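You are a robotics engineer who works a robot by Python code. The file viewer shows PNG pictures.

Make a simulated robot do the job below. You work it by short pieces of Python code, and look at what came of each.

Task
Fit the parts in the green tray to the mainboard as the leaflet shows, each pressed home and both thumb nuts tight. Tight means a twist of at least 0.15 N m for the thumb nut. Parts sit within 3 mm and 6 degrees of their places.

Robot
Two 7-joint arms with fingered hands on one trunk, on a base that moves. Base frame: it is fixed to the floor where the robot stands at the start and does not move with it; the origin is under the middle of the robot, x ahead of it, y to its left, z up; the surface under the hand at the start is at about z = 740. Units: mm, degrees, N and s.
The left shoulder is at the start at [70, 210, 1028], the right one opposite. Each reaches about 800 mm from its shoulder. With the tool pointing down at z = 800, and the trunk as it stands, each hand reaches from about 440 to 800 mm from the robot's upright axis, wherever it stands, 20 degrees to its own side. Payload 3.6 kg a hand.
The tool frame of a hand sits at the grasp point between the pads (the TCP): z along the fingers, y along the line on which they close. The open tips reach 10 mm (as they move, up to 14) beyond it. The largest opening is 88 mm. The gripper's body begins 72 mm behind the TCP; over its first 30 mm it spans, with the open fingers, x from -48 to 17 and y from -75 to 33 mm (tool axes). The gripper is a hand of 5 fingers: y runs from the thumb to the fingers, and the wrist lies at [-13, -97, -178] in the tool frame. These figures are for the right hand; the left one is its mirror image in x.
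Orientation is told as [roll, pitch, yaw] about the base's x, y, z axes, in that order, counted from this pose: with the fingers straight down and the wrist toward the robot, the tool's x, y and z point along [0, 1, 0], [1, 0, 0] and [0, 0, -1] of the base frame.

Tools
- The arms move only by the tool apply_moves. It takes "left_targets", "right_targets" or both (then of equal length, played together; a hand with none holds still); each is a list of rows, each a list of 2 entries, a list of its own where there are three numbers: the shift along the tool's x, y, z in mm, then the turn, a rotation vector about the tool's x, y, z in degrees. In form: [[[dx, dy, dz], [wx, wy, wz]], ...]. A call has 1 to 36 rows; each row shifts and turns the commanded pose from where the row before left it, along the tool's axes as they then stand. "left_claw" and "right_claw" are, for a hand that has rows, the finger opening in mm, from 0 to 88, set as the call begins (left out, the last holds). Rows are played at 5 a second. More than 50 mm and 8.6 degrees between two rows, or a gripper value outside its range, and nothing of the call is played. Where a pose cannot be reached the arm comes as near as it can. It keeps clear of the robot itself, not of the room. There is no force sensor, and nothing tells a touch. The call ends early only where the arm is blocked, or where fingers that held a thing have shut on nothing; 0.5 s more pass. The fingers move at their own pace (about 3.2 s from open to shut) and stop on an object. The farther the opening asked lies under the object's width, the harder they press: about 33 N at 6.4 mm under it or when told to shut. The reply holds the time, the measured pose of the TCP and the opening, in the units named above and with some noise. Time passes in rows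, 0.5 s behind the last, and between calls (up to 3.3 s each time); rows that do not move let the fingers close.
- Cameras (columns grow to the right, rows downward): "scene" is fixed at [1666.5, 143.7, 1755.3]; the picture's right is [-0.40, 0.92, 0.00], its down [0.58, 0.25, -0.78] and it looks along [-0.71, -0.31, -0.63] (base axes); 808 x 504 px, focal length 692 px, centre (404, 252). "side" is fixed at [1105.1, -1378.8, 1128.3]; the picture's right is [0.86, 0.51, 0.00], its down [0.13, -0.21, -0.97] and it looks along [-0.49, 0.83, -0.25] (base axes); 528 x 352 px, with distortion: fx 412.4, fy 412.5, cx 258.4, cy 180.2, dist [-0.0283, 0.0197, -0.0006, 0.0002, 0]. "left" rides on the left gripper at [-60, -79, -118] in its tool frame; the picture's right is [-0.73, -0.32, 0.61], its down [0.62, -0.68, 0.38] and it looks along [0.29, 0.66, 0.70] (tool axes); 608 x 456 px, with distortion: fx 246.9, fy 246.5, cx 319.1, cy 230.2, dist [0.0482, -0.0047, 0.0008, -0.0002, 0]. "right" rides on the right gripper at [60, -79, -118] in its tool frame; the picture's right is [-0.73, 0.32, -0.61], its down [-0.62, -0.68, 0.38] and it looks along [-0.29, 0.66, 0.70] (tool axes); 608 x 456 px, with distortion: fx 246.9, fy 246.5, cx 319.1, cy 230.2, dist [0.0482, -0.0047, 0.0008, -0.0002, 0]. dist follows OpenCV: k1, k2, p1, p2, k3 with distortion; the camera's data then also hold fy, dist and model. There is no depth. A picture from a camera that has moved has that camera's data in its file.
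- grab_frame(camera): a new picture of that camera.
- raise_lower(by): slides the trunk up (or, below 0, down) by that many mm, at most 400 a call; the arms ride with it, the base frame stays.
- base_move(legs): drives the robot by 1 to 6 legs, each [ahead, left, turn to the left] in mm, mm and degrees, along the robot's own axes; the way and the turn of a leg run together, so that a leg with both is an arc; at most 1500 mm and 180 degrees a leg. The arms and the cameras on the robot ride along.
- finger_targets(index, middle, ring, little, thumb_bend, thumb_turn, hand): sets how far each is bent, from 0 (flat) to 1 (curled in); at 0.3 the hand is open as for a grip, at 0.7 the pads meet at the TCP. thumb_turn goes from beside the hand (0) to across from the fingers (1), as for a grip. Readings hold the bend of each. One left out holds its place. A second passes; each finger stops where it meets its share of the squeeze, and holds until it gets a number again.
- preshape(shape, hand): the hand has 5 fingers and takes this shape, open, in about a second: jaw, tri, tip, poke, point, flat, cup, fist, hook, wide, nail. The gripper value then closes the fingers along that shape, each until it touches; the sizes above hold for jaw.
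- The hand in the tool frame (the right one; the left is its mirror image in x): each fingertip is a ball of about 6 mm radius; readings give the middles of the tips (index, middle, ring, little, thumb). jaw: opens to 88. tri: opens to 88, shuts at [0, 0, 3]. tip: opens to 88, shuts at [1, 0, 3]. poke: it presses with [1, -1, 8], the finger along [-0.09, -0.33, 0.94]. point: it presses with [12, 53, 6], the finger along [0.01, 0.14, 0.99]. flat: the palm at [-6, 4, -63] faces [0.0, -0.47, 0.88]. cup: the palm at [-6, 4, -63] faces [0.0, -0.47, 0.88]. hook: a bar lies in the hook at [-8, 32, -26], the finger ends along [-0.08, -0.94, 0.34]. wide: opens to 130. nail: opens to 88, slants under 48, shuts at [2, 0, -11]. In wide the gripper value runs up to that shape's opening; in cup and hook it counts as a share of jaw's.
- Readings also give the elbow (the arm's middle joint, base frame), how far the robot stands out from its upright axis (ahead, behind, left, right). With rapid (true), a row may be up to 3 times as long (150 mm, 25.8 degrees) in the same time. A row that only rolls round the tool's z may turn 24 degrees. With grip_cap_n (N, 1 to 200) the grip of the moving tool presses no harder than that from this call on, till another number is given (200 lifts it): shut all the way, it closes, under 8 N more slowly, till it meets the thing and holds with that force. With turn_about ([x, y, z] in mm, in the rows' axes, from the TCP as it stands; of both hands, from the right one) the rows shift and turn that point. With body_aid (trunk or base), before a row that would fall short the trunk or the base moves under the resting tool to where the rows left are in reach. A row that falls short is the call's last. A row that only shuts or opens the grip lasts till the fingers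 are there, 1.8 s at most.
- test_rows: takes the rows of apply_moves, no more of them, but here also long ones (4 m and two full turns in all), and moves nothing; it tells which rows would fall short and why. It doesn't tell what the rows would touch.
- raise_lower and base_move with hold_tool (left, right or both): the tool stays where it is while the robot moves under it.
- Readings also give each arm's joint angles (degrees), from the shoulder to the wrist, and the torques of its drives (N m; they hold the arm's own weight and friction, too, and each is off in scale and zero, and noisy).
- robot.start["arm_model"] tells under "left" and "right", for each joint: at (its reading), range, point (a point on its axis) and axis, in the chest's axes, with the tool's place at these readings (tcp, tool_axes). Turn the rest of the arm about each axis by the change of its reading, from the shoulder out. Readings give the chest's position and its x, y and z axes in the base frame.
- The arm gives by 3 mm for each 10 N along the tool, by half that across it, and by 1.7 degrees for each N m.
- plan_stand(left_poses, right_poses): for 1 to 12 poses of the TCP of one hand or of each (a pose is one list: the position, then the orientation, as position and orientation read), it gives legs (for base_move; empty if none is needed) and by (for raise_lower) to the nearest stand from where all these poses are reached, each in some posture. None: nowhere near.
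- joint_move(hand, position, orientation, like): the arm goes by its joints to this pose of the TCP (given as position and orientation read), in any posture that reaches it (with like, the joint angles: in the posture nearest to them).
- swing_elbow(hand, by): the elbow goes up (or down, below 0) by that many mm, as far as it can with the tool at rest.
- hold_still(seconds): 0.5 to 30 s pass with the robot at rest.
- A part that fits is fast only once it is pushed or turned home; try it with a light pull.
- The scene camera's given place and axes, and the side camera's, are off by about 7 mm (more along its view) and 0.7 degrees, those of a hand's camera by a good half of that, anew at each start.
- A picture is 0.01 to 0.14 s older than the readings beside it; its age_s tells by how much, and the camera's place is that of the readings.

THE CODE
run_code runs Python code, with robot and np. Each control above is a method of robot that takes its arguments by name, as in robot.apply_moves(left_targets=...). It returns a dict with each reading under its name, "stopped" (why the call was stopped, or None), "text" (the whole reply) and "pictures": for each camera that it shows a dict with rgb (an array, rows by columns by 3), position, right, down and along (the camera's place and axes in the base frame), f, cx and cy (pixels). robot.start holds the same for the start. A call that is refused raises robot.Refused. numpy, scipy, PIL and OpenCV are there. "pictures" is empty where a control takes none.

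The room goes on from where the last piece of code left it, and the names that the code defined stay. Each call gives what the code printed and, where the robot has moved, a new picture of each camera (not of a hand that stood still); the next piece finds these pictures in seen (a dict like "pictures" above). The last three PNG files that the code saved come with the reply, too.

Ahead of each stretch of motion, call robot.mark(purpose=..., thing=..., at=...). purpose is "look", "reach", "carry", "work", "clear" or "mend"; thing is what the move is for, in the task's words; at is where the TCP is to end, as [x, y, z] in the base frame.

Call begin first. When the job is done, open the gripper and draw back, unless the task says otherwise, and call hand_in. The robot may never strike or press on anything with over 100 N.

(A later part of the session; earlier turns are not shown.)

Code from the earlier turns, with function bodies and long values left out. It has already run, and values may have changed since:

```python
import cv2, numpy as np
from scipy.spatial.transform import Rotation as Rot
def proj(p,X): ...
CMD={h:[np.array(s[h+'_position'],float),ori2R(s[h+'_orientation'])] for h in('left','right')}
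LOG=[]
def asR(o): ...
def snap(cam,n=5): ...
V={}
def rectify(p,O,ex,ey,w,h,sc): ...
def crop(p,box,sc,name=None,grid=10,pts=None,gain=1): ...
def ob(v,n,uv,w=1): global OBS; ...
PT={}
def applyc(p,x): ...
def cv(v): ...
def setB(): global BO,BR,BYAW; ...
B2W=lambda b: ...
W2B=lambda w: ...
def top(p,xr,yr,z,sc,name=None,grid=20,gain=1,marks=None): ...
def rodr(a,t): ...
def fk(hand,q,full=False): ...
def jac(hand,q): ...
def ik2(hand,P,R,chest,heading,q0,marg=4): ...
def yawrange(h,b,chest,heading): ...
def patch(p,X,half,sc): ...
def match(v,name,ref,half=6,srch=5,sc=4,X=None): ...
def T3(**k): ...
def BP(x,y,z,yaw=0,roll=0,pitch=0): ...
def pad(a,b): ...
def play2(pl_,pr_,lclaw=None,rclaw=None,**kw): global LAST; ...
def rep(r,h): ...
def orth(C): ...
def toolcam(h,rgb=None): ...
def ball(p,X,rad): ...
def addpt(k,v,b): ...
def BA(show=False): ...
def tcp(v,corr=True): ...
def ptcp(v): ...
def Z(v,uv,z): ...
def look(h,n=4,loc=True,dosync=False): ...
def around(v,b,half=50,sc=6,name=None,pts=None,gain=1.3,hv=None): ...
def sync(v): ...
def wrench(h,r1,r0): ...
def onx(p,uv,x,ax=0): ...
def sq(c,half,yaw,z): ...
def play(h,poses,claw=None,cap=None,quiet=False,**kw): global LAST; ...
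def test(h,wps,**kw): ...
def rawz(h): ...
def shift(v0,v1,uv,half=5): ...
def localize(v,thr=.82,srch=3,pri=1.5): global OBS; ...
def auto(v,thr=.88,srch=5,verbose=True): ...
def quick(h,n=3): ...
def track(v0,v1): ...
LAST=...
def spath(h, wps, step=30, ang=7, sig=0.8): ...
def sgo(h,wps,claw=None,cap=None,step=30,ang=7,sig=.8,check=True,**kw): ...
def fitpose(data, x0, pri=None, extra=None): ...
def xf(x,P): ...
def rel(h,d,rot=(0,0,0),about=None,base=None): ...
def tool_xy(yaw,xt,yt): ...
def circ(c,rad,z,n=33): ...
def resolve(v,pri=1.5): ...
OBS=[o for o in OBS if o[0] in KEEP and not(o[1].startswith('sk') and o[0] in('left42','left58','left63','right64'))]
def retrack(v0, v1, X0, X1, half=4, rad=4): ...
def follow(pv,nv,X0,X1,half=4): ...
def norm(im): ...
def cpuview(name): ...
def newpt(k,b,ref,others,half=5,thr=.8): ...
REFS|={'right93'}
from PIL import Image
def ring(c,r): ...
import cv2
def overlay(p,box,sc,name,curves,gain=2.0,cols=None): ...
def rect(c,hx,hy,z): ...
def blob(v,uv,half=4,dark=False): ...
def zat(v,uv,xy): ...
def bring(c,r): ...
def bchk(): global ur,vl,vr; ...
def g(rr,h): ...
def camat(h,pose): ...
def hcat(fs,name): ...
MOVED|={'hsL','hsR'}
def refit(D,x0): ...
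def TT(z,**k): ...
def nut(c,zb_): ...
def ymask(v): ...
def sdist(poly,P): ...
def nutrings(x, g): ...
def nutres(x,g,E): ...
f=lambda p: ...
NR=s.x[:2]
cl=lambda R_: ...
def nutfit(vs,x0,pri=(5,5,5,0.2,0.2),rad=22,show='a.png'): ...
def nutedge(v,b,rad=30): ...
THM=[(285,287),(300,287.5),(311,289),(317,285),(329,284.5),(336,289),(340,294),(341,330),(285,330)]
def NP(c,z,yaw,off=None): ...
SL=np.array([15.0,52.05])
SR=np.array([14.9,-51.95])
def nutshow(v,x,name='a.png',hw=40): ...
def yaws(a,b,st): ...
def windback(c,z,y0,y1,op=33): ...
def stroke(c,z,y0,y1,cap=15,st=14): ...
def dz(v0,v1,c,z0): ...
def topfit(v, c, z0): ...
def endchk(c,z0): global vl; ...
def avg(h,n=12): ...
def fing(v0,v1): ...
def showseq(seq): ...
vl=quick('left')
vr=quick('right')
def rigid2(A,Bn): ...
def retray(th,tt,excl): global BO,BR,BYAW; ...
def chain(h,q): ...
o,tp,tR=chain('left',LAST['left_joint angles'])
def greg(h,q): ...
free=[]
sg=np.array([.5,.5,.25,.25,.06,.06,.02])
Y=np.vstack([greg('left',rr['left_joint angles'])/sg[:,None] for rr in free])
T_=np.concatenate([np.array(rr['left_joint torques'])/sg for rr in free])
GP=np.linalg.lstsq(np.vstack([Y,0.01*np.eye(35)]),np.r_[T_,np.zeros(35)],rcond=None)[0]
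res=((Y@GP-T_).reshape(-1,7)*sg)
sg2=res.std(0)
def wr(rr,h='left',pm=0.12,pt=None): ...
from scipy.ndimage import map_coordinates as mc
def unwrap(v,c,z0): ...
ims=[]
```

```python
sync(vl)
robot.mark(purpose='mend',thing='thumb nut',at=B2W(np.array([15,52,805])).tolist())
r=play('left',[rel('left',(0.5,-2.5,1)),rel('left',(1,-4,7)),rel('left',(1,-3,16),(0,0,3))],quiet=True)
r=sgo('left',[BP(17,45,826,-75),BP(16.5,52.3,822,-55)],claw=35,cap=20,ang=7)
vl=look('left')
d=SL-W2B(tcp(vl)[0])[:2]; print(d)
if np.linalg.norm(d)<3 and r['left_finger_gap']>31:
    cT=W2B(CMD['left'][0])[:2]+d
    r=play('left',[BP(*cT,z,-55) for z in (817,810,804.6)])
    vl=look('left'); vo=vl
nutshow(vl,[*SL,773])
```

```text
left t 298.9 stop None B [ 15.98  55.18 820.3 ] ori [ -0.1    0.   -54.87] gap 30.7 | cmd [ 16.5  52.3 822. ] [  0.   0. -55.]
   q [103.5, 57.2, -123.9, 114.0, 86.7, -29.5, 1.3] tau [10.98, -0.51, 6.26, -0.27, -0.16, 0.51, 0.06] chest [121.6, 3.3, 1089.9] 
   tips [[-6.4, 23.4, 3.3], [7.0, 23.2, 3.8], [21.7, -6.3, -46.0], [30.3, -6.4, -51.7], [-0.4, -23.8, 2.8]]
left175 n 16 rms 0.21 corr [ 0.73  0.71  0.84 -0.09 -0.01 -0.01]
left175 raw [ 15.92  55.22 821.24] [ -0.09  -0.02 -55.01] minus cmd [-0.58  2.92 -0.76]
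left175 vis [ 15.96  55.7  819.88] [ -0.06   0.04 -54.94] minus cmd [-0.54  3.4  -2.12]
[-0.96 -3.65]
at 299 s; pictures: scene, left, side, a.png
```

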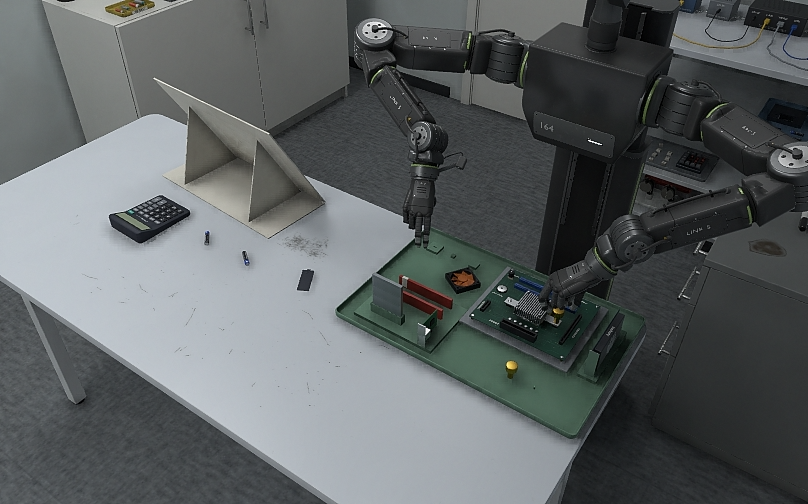

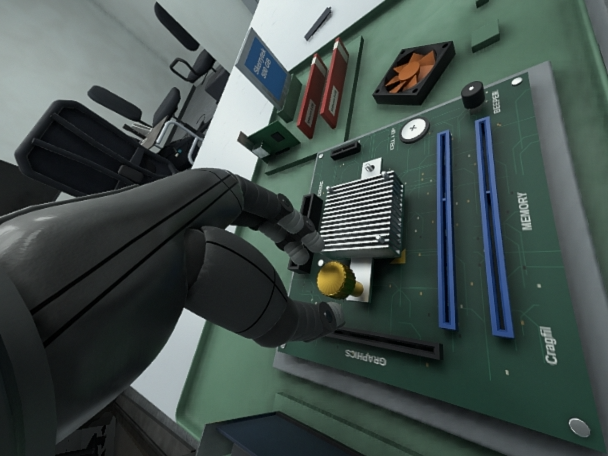

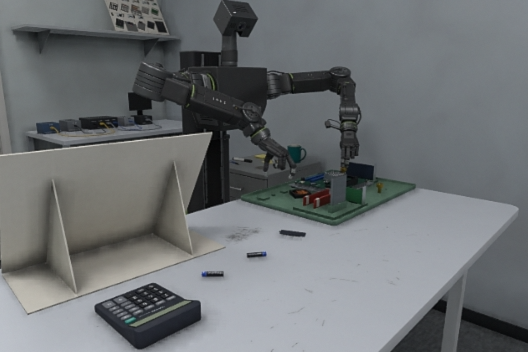

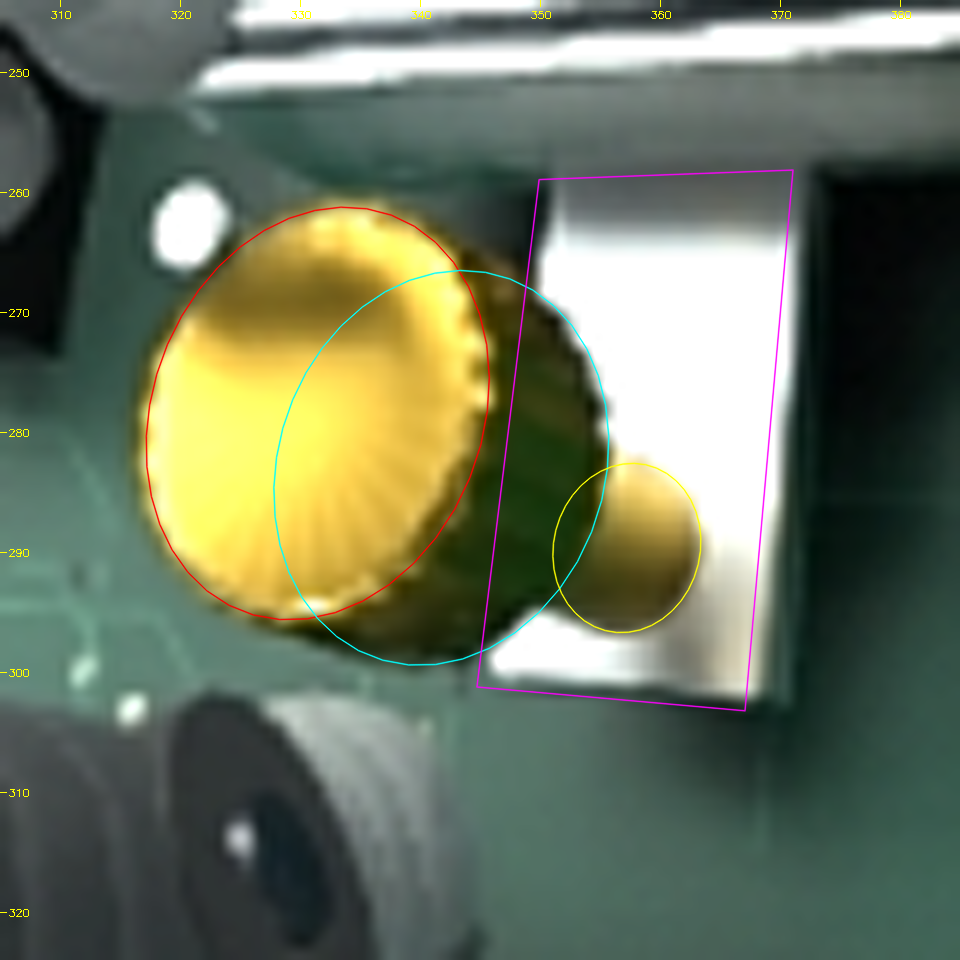

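```python
sync(vl); REFS.add(vl)
cT=SL.copy()
r=play('left',[BP(*cT,z,-55) for z in (818,811,804.4)])
vo=look('left')
d=SL-W2B(tcp(vo)[0])[:2]; print(d); cT=cT+d*0.8
r=play('left',[BP(*cT,804.4,-55)]*6,claw=8,cap=20)
vg=look('left'); seq=[vg]; y=-55; print(wr(r))
def twist(r):
    t=np.array(r['left_fingertips']); return round((t[0,0]+t[1,0])/2-t[4,0],1)
for y1 in (-62,-70,-77):
    r=play('left',[BP(*cT,804.4,a) for a in ((y+y1)/2,y1)]); y=y1
    vl=look('left'); seq.append(vl); print('twist',twist(r),wr(r))
    if abs(twist(r))>4.5: break
def showun(vs,c,z,name='b.png'):
    ims=[]
    for v in vs:
        u=np.clip((unwrap(v,c,z)/255).clip(0,1)**0.6*255,0,255).astype(np.uint8); u=np.ascontiguousarray(u)
        for a in range(0,360,15): cv2.line(u,(a*4,0),(a*4,10),(255,0,0),1)
        cv2.putText(u,v,(1330,50),0,0.6,(255,0,0),1); ims.append(u)
    Image.fromarray(np.vstack(ims)).save(name)
showseq(seq); showun(['left170','left171','left175',vo]+seq,SL,773)
```

```text
left t 300.0 stop None B [ 13.59  52.52 805.8 ] ori [ -0.1    0.1  -54.97] gap 30.7 | cmd [ 15.    52.05 804.4 ] [  0.   0. -55.]
   q [101.2, 56.1, -124.2, 113.3, 83.5, -27.7, 3.5] tau [10.4, -1.15, 6.31, -0.18, -0.13, 0.62, 0.05] chest [121.6, 3.3, 1089.9] 
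   tips [[-6.4, 23.4, 3.3], [7.0, 23.2, 3.8], [21.7, -6.3, -46.0], [30.3, -6.4, -51.7], [-0.4, -23.8, 2.8]]
left176 n 14 rms 0.24 corr [ 0.05 -1.09  1.16 -0.03 -0.06 -0.05]
left176 raw [ 14.25  53.31 804.91] [ -0.1    0.06 -55.06] minus cmd [-0.75  1.26  0.51]
left176 vis [ 14.9   51.97 804.56] [ -0.08   0.03 -54.98] minus cmd [-0.1  -0.08  0.16]
[0.1  0.08]
left t 301.8 stop None B [ 12.89  53.39 802.6 ] ori [ -0.2    0.1  -54.87] gap 15.6 | cmd [ 15.08  52.11 804.4 ] [  0.   0. -55.]
   q [101.2, 56.1, -124.3, 113.4, 83.4, -27.7, 3.5] tau [12.19, -1.43, 7.82, -0.53, -0.22, 1.37, 0.03] chest [122.1, 5.0, 1088.1] 
   tips [[-6.6, 13.0, 2.9], [7.2, 14.6, 3.1], [21.1, -6.4, -53.5], [30.2, -5.8, -57.7], [0.2, -12.3, 2.6]]
left177 n 15 rms 0.25 corr [ 0.7  -1.56  0.01  0.   -0.09 -0.05]
left177 raw [ 14.45  54.48 803.27] [ -0.14   0.2  -55.01] minus cmd [-0.62  2.37 -1.13]
left177 vis [ 13.9   52.96 803.57] [ -0.11   0.13 -54.95] minus cmd [-1.18  0.85 -0.83]
(array([-0.94, -3.79,  0.79,  0.07, -0.02,  0.01]), 0.072, 0.01)
left t 302.8 stop None B [ 14.06  52.72 802.9 ] ori [  0.    -0.1  -61.67] gap 15.5 | cmd [ 15.08  52.11 804.4 ] [  0.   0. -62.]
   q [99.6, 56.0, -122.3, 110.6, 95.3, -28.9, -13.7] tau [11.51, -0.69, 7.81, -1.07, -0.31, 1.39, -0.07] chest [121.7, 4.9, 1088.1] 
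   tips [[-6.6, 13.0, 2.9], [6.9, 12.7, 2.3], [21.6, -3.4, -54.9], [31.4, -3.9, -58.8], [-2.1, -14.4, 1.9]]
left178 n 15 rms 0.38 corr [-0.38 -0.76  0.36  0.05 -0.07 -0.06]
left178 raw [ 14.49  53.78 802.65] [  0.08   0.02 -61.73] minus cmd [-0.59  1.67 -1.75]
left178 vis [ 14.94  52.85 803.06] [  0.07  -0.08 -61.68] minus cmd [-0.14  0.74 -1.34]
twist 2.3 (array([-2.7 , -3.76, -0.31,  0.09, -0.05, -0.02]), 0.072, -0.09)
left t 303.7 stop None B [ 15.51  53.14 803.  ] ori [ -0.1    0.1  -69.67] gap 14.9 | cmd [ 15.08  52.11 804.4 ] [  0.   0. -70.]
   q [96.3, 55.9, -117.8, 107.4, 106.0, -33.4, -30.9] tau [10.82, -1.5, 7.11, 0.14, 0.23, 0.65, -0.07] chest [122.6, 4.8, 1088.1] 
   tips [[-7.7, 13.1, 2.6], [6.9, 12.7, 2.3], [21.6, -3.4, -54.9], [31.4, -3.9, -58.8], [-3.4, -13.7, 1.5]]
left179 n 16 rms 0.25 corr [-0.86  0.46  0.13 -0.07 -0.08 -0.05]
left179 raw [ 14.32  53.08 803.33] [ -0.09   0.13 -69.66] minus cmd [-0.75  0.97 -1.07]
left179 vis [ 15.41  53.53 803.64] [ -0.05   0.12 -69.55] minus cmd [ 0.34  1.41 -0.76]
twist 3.0 (array([ 0.31, -2.08,  0.3 , -0.  ,  0.09, -0.21]), 0.07, -0.09)
left t 304.5 stop None B [ 12.74  53.15 804.7 ] ori [ -0.3    0.1  -76.47] gap 15.0 | cmd [ 15.08  52.11 804.4 ] [  0.   0. -77.]
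   q [93.5, 55.4, -114.0, 104.6, 112.4, -38.1, -42.6] tau [11.94, -1.22, 8.12, -0.56, 0.13, 1.19, -0.07] chest [121.9, 5.1, 1088.1] 
   tips [[-8.0, 11.7, 2.9], [8.6, 13.6, 2.6], [21.6, -3.4, -54.9], [31.4, -3.9, -58.8], [-2.3, -12.8, 2.6]]
left180 n 17 rms 0.21 corr [-0.39 -0.35  1.49 -0.1  -0.05 -0.04]
left180 raw [ 12.84  54.23 804.28] [ -0.24   0.05 -76.52] minus cmd [-2.24  2.12 -0.12]
left180 vis [ 13.82  53.26 803.61] [ -0.2    0.08 -76.41] minus cmd [-1.26  1.15 -0.79]
twist 2.6 (array([-2.59, -3.63,  0.61, -0.01,  0.04, -0.09]), 0.069, -0.09)
at 305 s; pictures: scene, left, side, a.png, b.png
```

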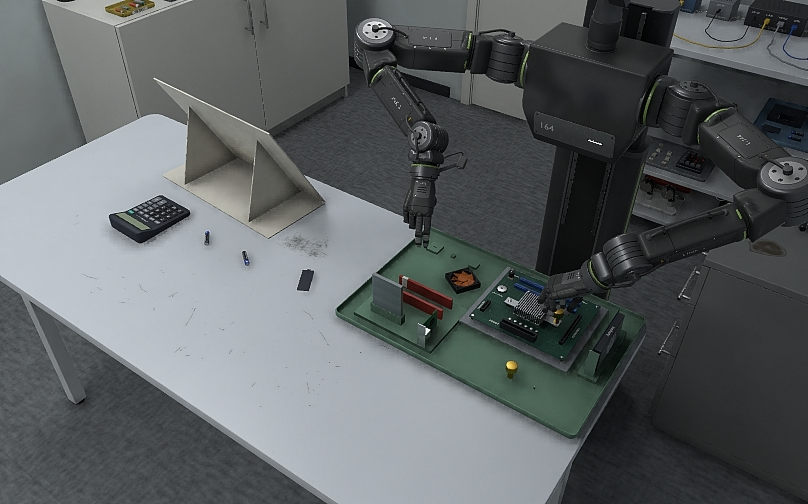

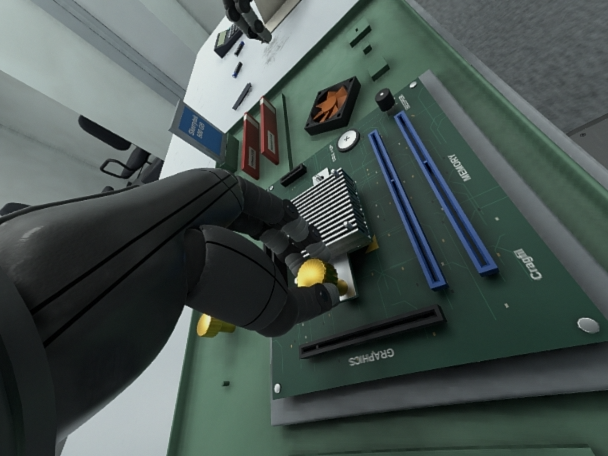

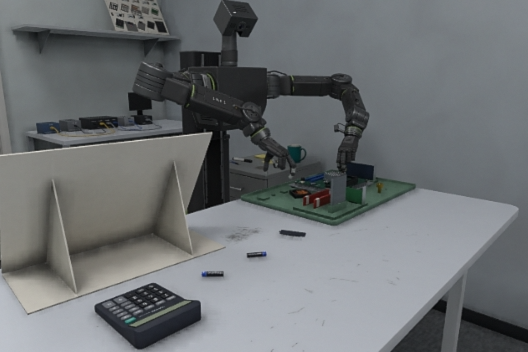

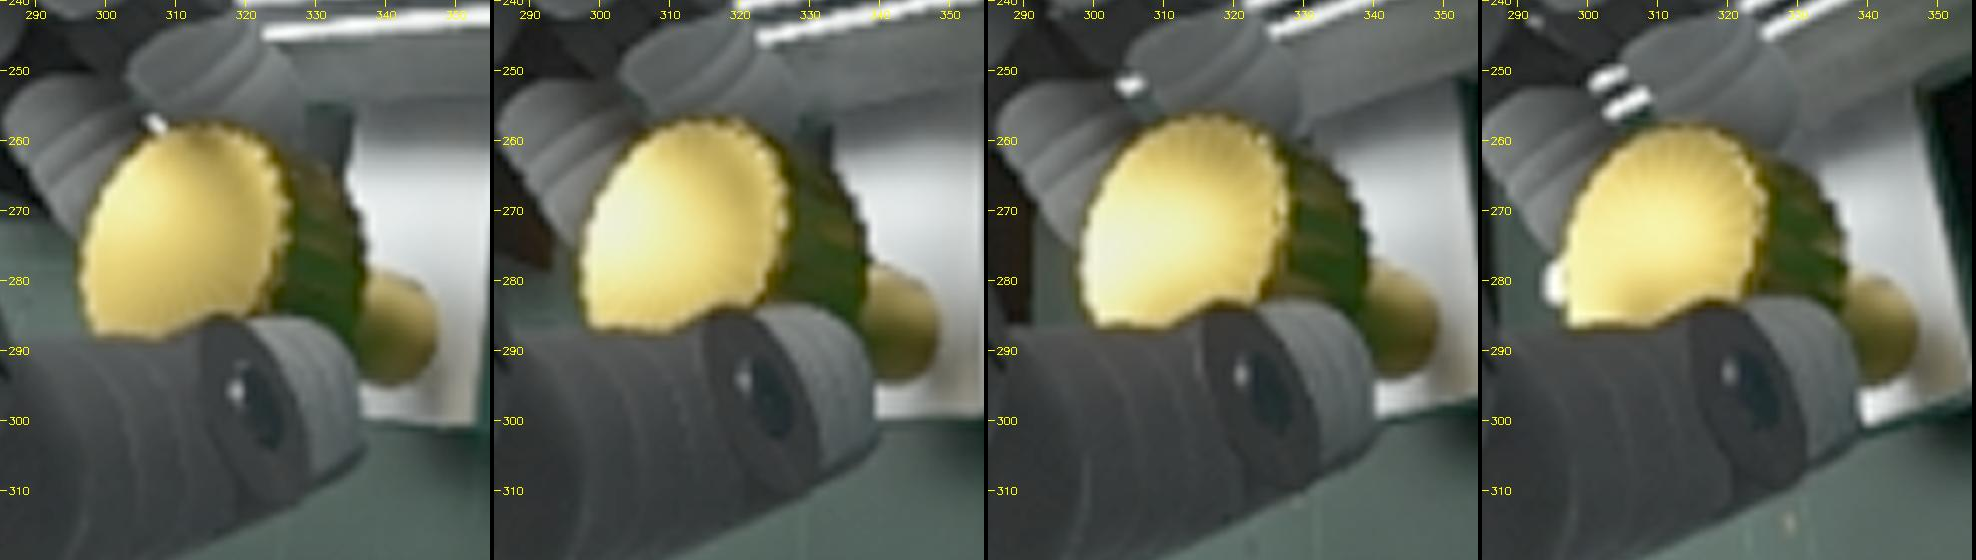

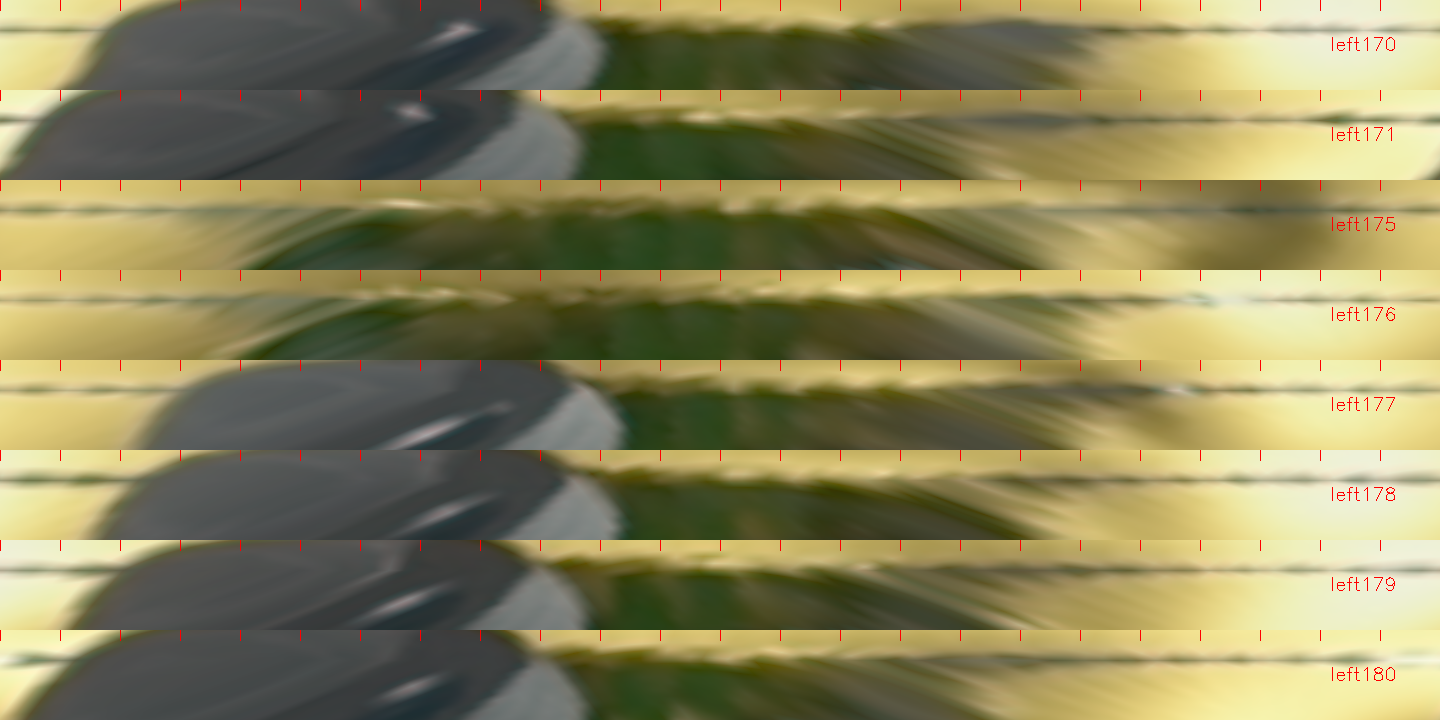

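```python
robot.mark(purpose='clear',thing='thumb nut',at=B2W(np.array([15,52,826])).tolist())
r=play('left',[BP(*cT,804.4,-77)]*3,claw=36,quiet=True); print(r['left_finger_gap'])
assert r['left_finger_gap']>28
robot.mark(purpose='reach',thing='thumb nut',at=B2W(np.array([169.9,35.1,774])).tolist())
r=sgo('left',[BP(16,52,828,-74),BP(60,47,830,-62),BP(150,37,815,-47),BP(169.8,35.3,792,-45)],step=28)
vl=look('left')
THM0=THM; THM=None
print(topfit(vl,NR,743.6))
nutshow(vl,[*NR,743.65])
```

```text
36.5
left t 308.7 stop None B [170.09  35.78 791.3 ] ori [ -0.3   -0.1  -44.87] gap 36.5 | cmd [169.8  35.3 792. ] [  0.   0. -45.]
   q [91.0, 34.4, -115.7, 72.9, 108.5, -29.7, -14.7] tau [14.27, -0.18, 6.06, -1.46, -0.06, 0.59, 0.06] chest [122.6, 3.3, 1090.5] 
   tips [[-6.3, 22.9, 2.5], [7.3, 23.6, 4.6], [21.0, -6.2, -46.7], [30.1, -5.9, -52.3], [-0.3, -24.7, 1.9]]
left181 few points 1
left181 raw [168.99  36.46 790.88] [ -0.25  -0.1  -44.88] minus cmd [-0.81  1.16 -1.12]
left181 vis [168.99  36.46 790.88] [ -0.25  -0.1  -44.88] minus cmd [-0.81  1.16 -1.12]
741.98
at 309 s; pictures: scene, left, side, a.png
```

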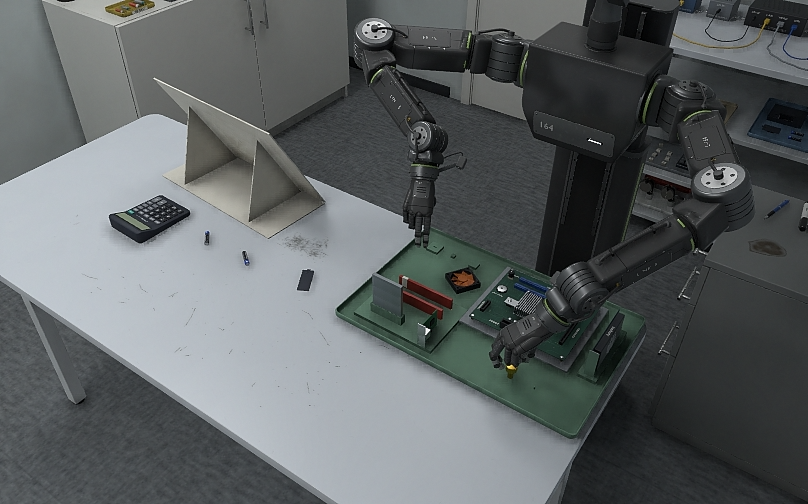

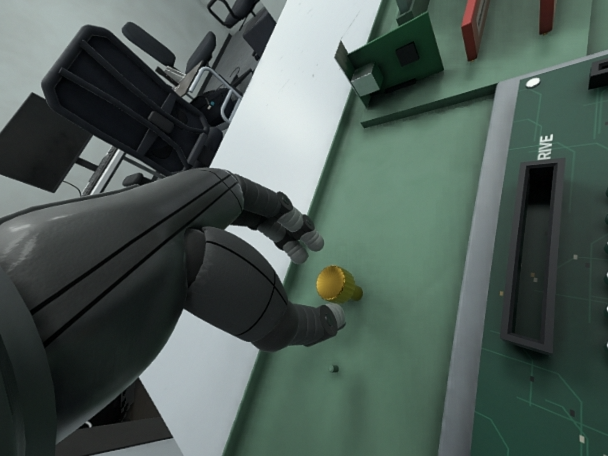

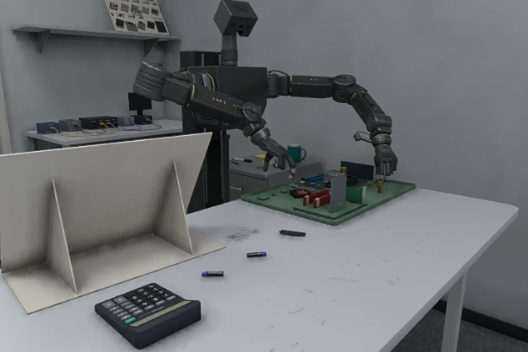

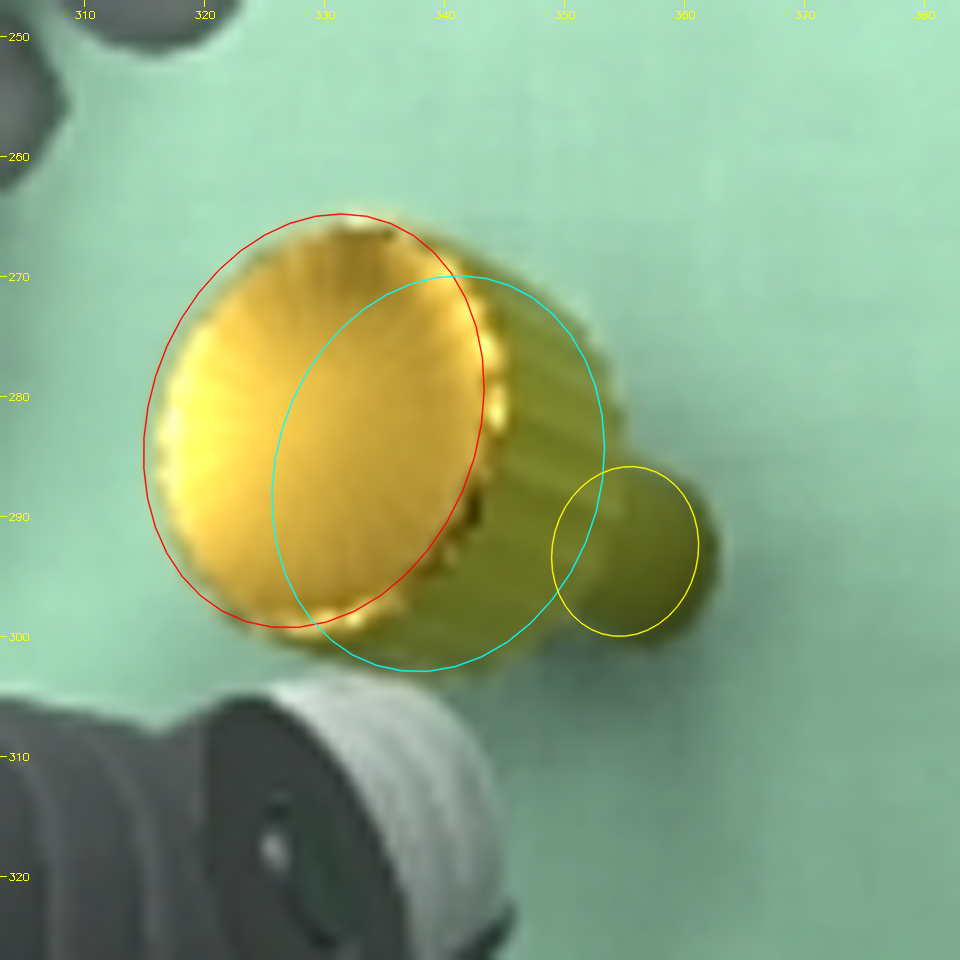

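```python
localize(vl,thr=0.78,srch=6)
PT['nR']=B2W(np.array([*NR,776.65])); PT['nRb']=B2W(np.array([*NR,743.65])); MOVED|={'nR','nRb'}
ob(vl,'nR',proj(cv(vl),PT['nR'])*0+[330.7,282.4]); ob(vl,'nRb',(356.7,293.4))
if not any(o[0]==vl and o[1]=='scFR' for o in OBS): ob(vl,'scFR',blob(vl,(532,83),7))
resolve(vl)
t=W2B(tcp(vl)[0]); d=np.array([NR[0]-0.3,NR[1]+0.3,773.6])-t; print(d)
assert np.linalg.norm(d[:2])<2.5
r=play('left',[rel('left',(d[0],d[1],d[2]*f)) for f in (0.3,0.7,1)],claw=30,quiet=True)
r=play('left',[rel('left',(0,0,0))]*6,claw=8,cap=14)
vg=quick('left')
robot.mark(purpose='carry',thing='thumb nut',at=B2W(np.array([15,-52,808])).tolist())
r=play('left',[rel('left',(0,0,3)),rel('left',(0,0,10)),rel('left',(0,0,22),(0,0,3))])
vl=quick('left')
print([shift(vg,vl,uv,5) for uv in [(347,290),(303,267),(336,271)]])
crop(V[vl],(285,240,375,320),10,'a.png',gain=1.5)
print(test('left',[BP(155,30,828,-28),BP(45,-50,830,52),BP(15.5,-52,816,72),BP(15.5,-52,806,72),BP(15.5,-52,806,-30),BP(15.5,-52,806,-143)]))
```

```text
left181 few points 0
[[-0.2, -0.2], [0.1, 0.0], [0.1, 0.1]]
left181 raw [168.99  36.46 790.88] [ -0.25  -0.1  -44.88] minus cmd [-0.81  1.16 -1.12]
left181 vis [170.97  36.13 791.01] [ -0.17  -0.1  -44.94] minus cmd [ 1.17  0.83 -0.99]
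[ -1.37  -0.69 -17.41]
left t 311.4 stop None B [168.51  34.11 775.  ] ori [ -0.2   -0.1  -44.87] gap 17.8 | cmd [168.43  34.61 774.59] [  0.   0. -45.]
   q [88.9, 33.8, -115.4, 71.8, 107.9, -28.5, -15.2] tau [14.8, 0.15, 6.42, -1.41, 0.04, 0.7, 0.0] chest [122.6, 3.4, 1090.5] 
   tips [[-7.3, 14.2, 3.1], [7.0, 14.1, 2.0], [20.8, -3.9, -54.0], [31.1, -5.3, -57.9], [0.2, -12.2, 1.8]]
left t 312.5 stop None B [167.56  34.72 796.3 ] ori [ -0.2   -0.1  -41.97] gap 17.8 | cmd [168.43  34.61 796.59] [  0.   0. -42.]
   q [94.5, 34.1, -120.1, 75.4, 106.7, -27.5, -7.6] tau [15.22, -0.32, 6.35, -2.0, 0.0, 0.54, 0.05] chest [121.9, 1.5, 1087.9] 
   tips [[-7.3, 14.2, 3.1], [7.1, 14.4, 3.3], [20.8, -3.9, -54.0], [31.1, -5.3, -57.9], [0.2, -12.2, 1.8]]
[(np.float64(0.0), np.float64(-2.0), 0.96), (np.float64(0.1), np.float64(-0.3), 0.98), (np.float64(0.0), np.float64(-0.4), 0.97)]
49 every row is in reach
True
at 313 s; pictures: scene, left, side, a.png
```

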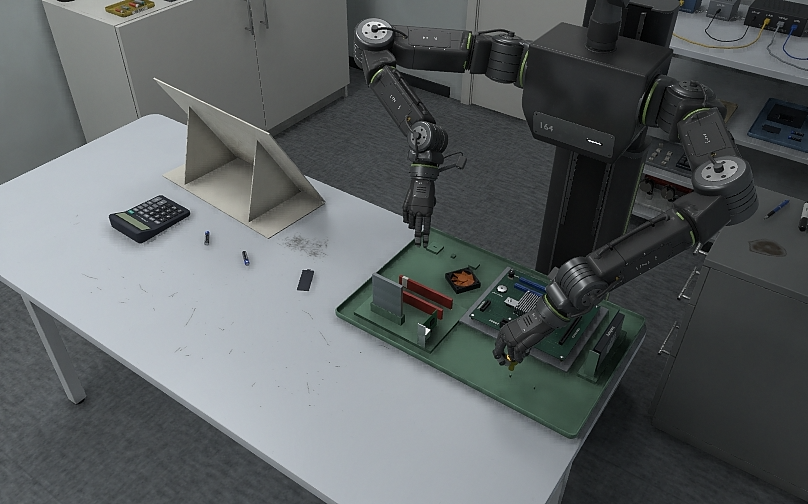

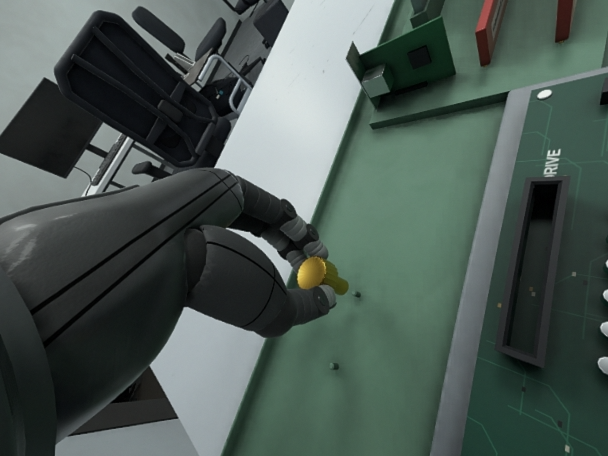

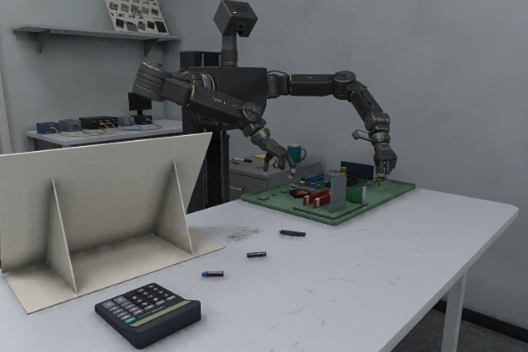

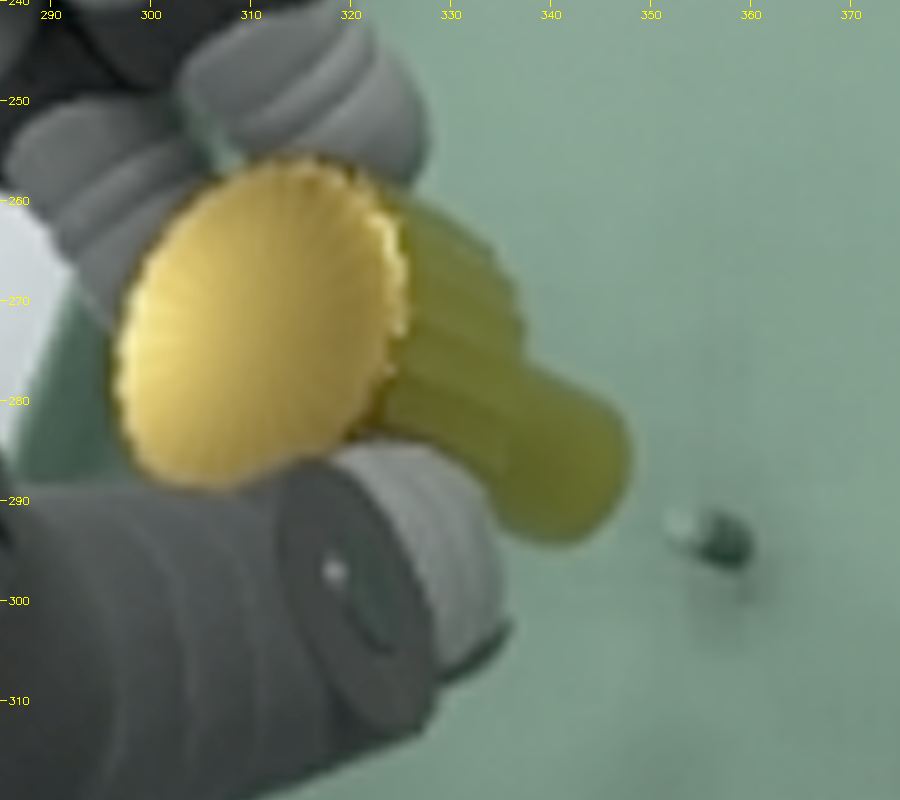

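```python
tc=toolcam('left')
a=onx(tc,(311.1,273.7),-2.7,2); b=onx(tc,(341.6,287.0),30.3,2); print(a,b)
NO=b[:2]; v0=vl
r=sgo('left',[BP(155,30,828,-28),BP(45,-50,830,52),NP((15,-52),816,72)],step=25,ang=7.5)
print({k:r[k] for k in r if 'allow' in k})
vl=look('left'); vr=look('right'); rfree=r
print([shift(v0,vl,uv,5) for uv in [(345,289),(301,265),(334,268)]])
p,R=tcp(vl); bb=W2B(p+R@b); print(bb)
nutshow(vl,bb); nutshow(vr,bb,'b.png')
```

```text
[-0.21  1.79 -2.7 ] [ 0.    1.57 30.3 ]
left t 316.4 stop None B [ 15.28 -53.02 815.  ] ori [-0.2  -0.1  72.03] gap 17.8 | cmd [ 14.52 -53.49 816.  ] [ 0.  0. 72.]
   q [111.9, -1.5, -133.8, 95.1, 97.4, -80.8, 158.5] tau [13.59, 1.68, 4.22, -2.86, -0.28, -0.46, 0.04] chest [121.7, 2.0, 1087.0] 
   tips [[-7.3, 14.2, 3.1], [7.1, 14.4, 3.3], [20.8, -3.9, -54.0], [31.1, -5.3, -57.9], [0.2, -12.2, 1.8]]
{"left joints allow a turn about the tool's z of": [120.0, -30.0]}
left184 n 19 rms 0.25 corr [ 0.71  0.57 -0.6  -0.02 -0.03 -0.09]
left184 raw [ 14.49 -52.96 815.01] [-0.09 -0.07 71.9 ] minus cmd [-0.03  0.53 -0.99]
left184 vis [ 14.44 -54.04 814.78] [-0.12 -0.1  71.98] minus cmd [-0.08 -0.55 -1.22]
right185 n 3 rms 0.14 corr [-0.72  1.39  0.77 -0.04 -0.01 -0.04]
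right185 raw [ -12.16 -283.83  832.99] [ 0.34 -0.25 25.05] minus cmd [1.13 0.54 2.99]
right185 vis [ -12.59 -284.72  831.44] [ 0.31 -0.2  25.06] minus cmd [ 0.71 -0.34  1.44]
[(np.float64(0.8), np.float64(-2.2), 0.78), (np.float64(-4.0), np.float64(4.0), 0.19), (np.float64(0.2), np.float64(0.6), 0.91)]
[ 15.   -52.52 784.49]
at 316 s; pictures: scene, left, side, a.png, b.png
```

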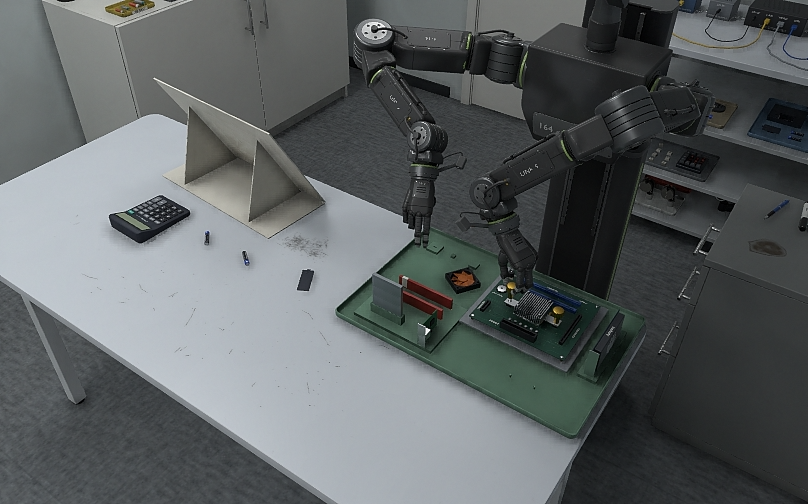

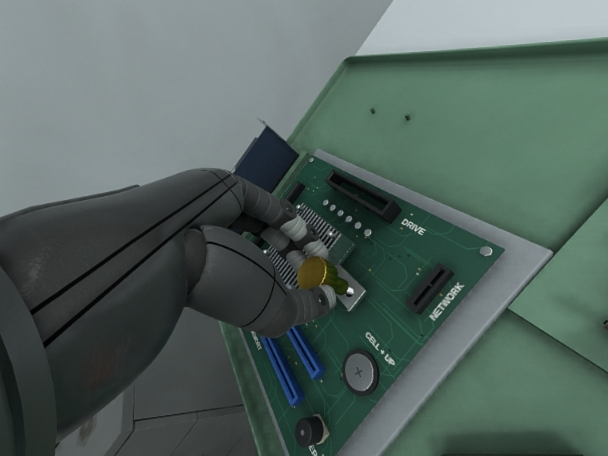

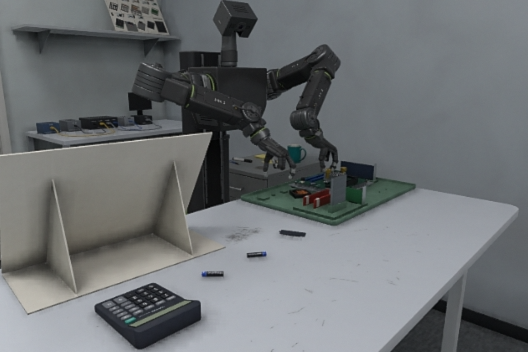

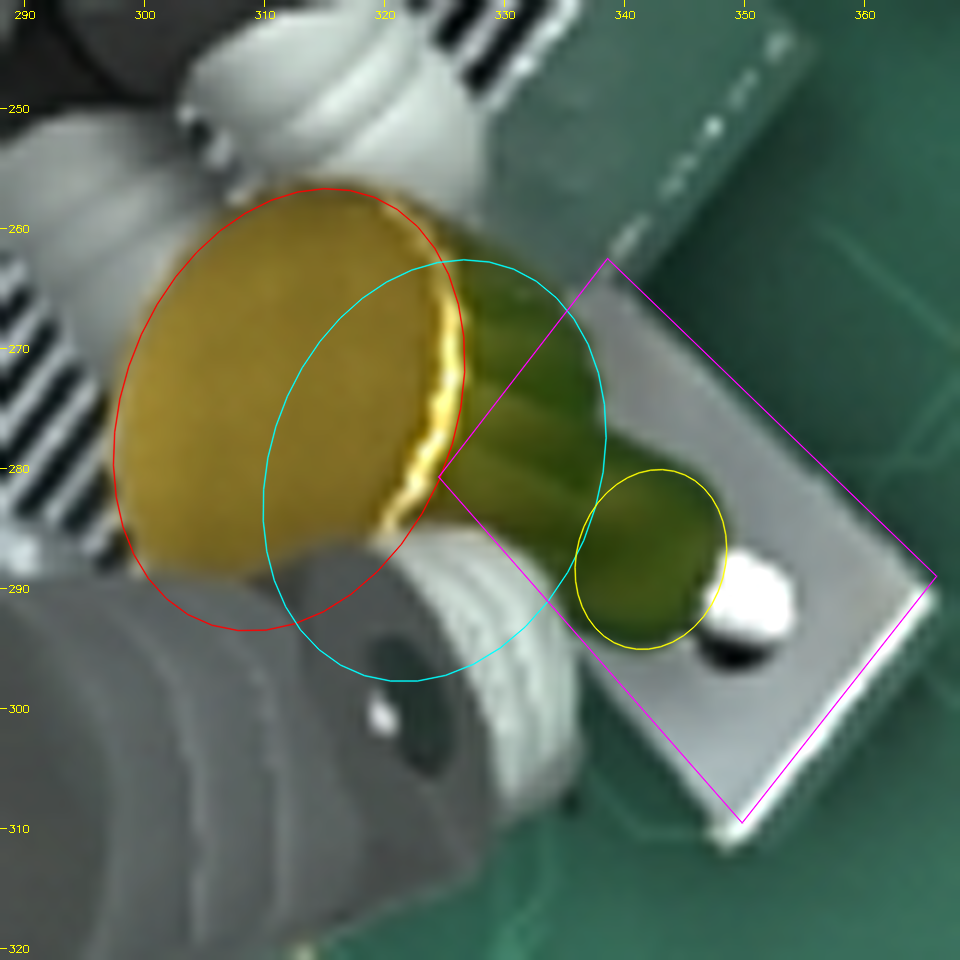

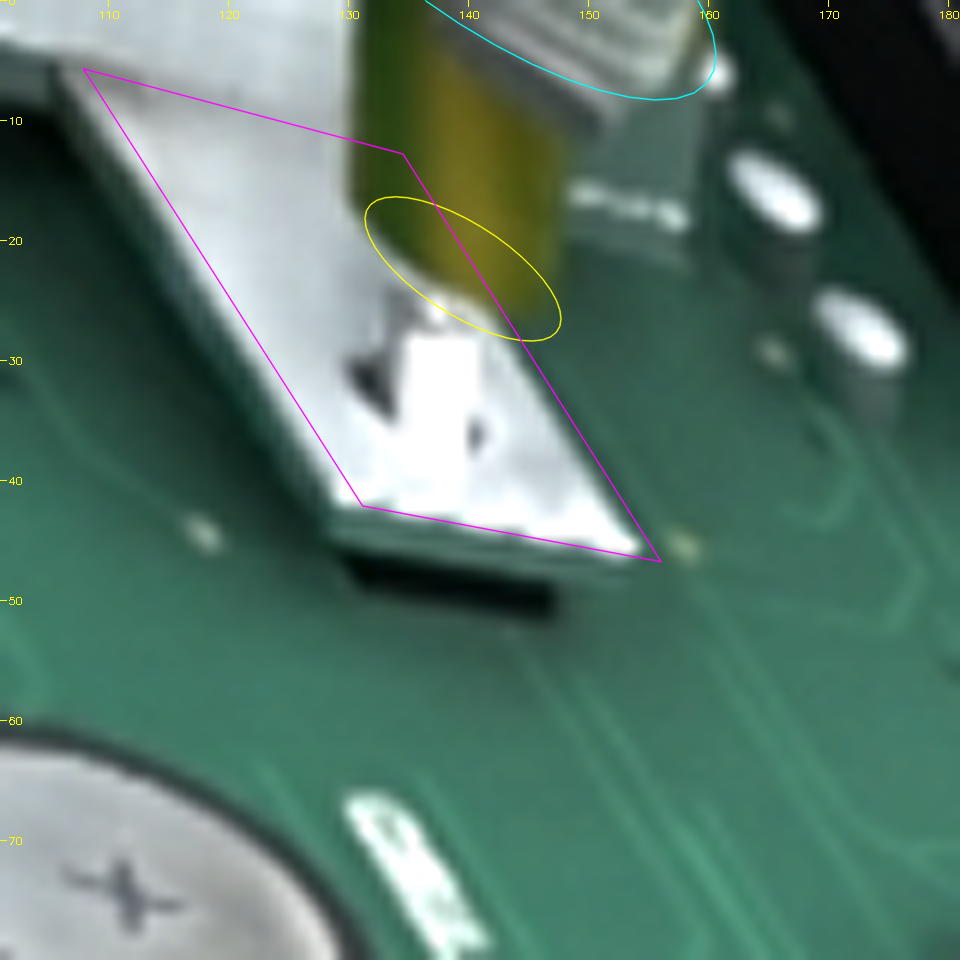

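```python
REFS.add(vl); v0=vl
c0=np.array([14.9,-51.55])
r=play('left',[NP(c0,z,72) for z in (814,812,810,808,806.3)])
vl=look('left'); print(wr(r)); h=topfit(vl,SR,776.5); print('height',h)
if h<777.8:
    robot.mark(purpose='work',thing='thumb nut',at=B2W(np.array([15,-52,805])).tolist())
    ys=np.r_[68,np.arange(60,-138,-8.3),-143]
    r=play('left',[NP(c0,805.5,y) for y in ys])
    vend=[]; h=endchk(SR,776); print(wr(r))
nutshow(vl,[*SR,h])
```

```text
left t 317.6 stop None B [ 15.4  -52.59 806.8 ] ori [-0.1  -0.1  72.03] gap 17.7 | cmd [ 14.42 -53.04 806.3 ] [ 0.  0. 72.]
   q [110.8, -1.9, -134.2, 94.4, 96.9, -80.4, 158.8] tau [12.88, 1.21, 4.68, -3.29, -0.6, 0.01, 0.1] chest [121.8, 2.6, 1087.5] 
   tips [[-7.3, 14.2, 3.1], [7.2, 15.6, 3.1], [20.8, -3.9, -54.0], [31.1, -5.3, -57.9], [0.2, -12.2, 1.8]]
left186 n 19 rms 0.2 corr [ 0.69  0.06 -0.91  0.    0.01 -0.03]
left186 raw [ 13.78 -52.88 806.44] [-0.04 -0.14 72.05] minus cmd [-0.64  0.16  0.14]
left186 vis [ 14.24 -53.94 806.61] [-0.07 -0.14 72.06] minus cmd [-0.18 -0.9   0.31]
(array([ 2.77,  1.26, -1.71,  0.08, -0.02,  0.05]), 0.059, 0.08)
height 776.41
left t 323.5 stop None B [ 15.27 -51.08 807.2 ] ori [   0.4    -0.3  -142.77] gap 17.7 | cmd [ 16.15 -50.6  805.5 ] [   0.    0. -143.]
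   q [88.3, 23.3, -107.0, 73.8, 131.8, -77.2, -102.6] tau [13.45, -0.54, 6.13, -0.58, 0.39, 0.4, -0.07] chest [122.4, 4.3, 1088.5] 
   tips [[-7.9, 13.7, 3.4], [7.7, 14.3, 2.1], [22.5, -4.3, -55.2], [31.1, -5.0, -59.1], [-1.3, -13.8, 1.7]]
left187 n 14 rms 0.29 corr [-0.27  0.95  0.49 -0.15 -0.09 -0.07]
left187 raw [ 15.62 -50.37 806.36] [   0.28   -0.34 -142.89] minus cmd [-0.53  0.23  0.86]
left187 vis [ 16.8  -51.1  805.84] [   0.34   -0.31 -142.71] minus cmd [ 0.65 -0.5   0.34]
   >>> height 775.94
(array([-2.41, -1.12, -2.32,  0.  , -0.  , -0.01]), 0.06, -0.09)
at 324 s; pictures: scene, left, side, a.png
```

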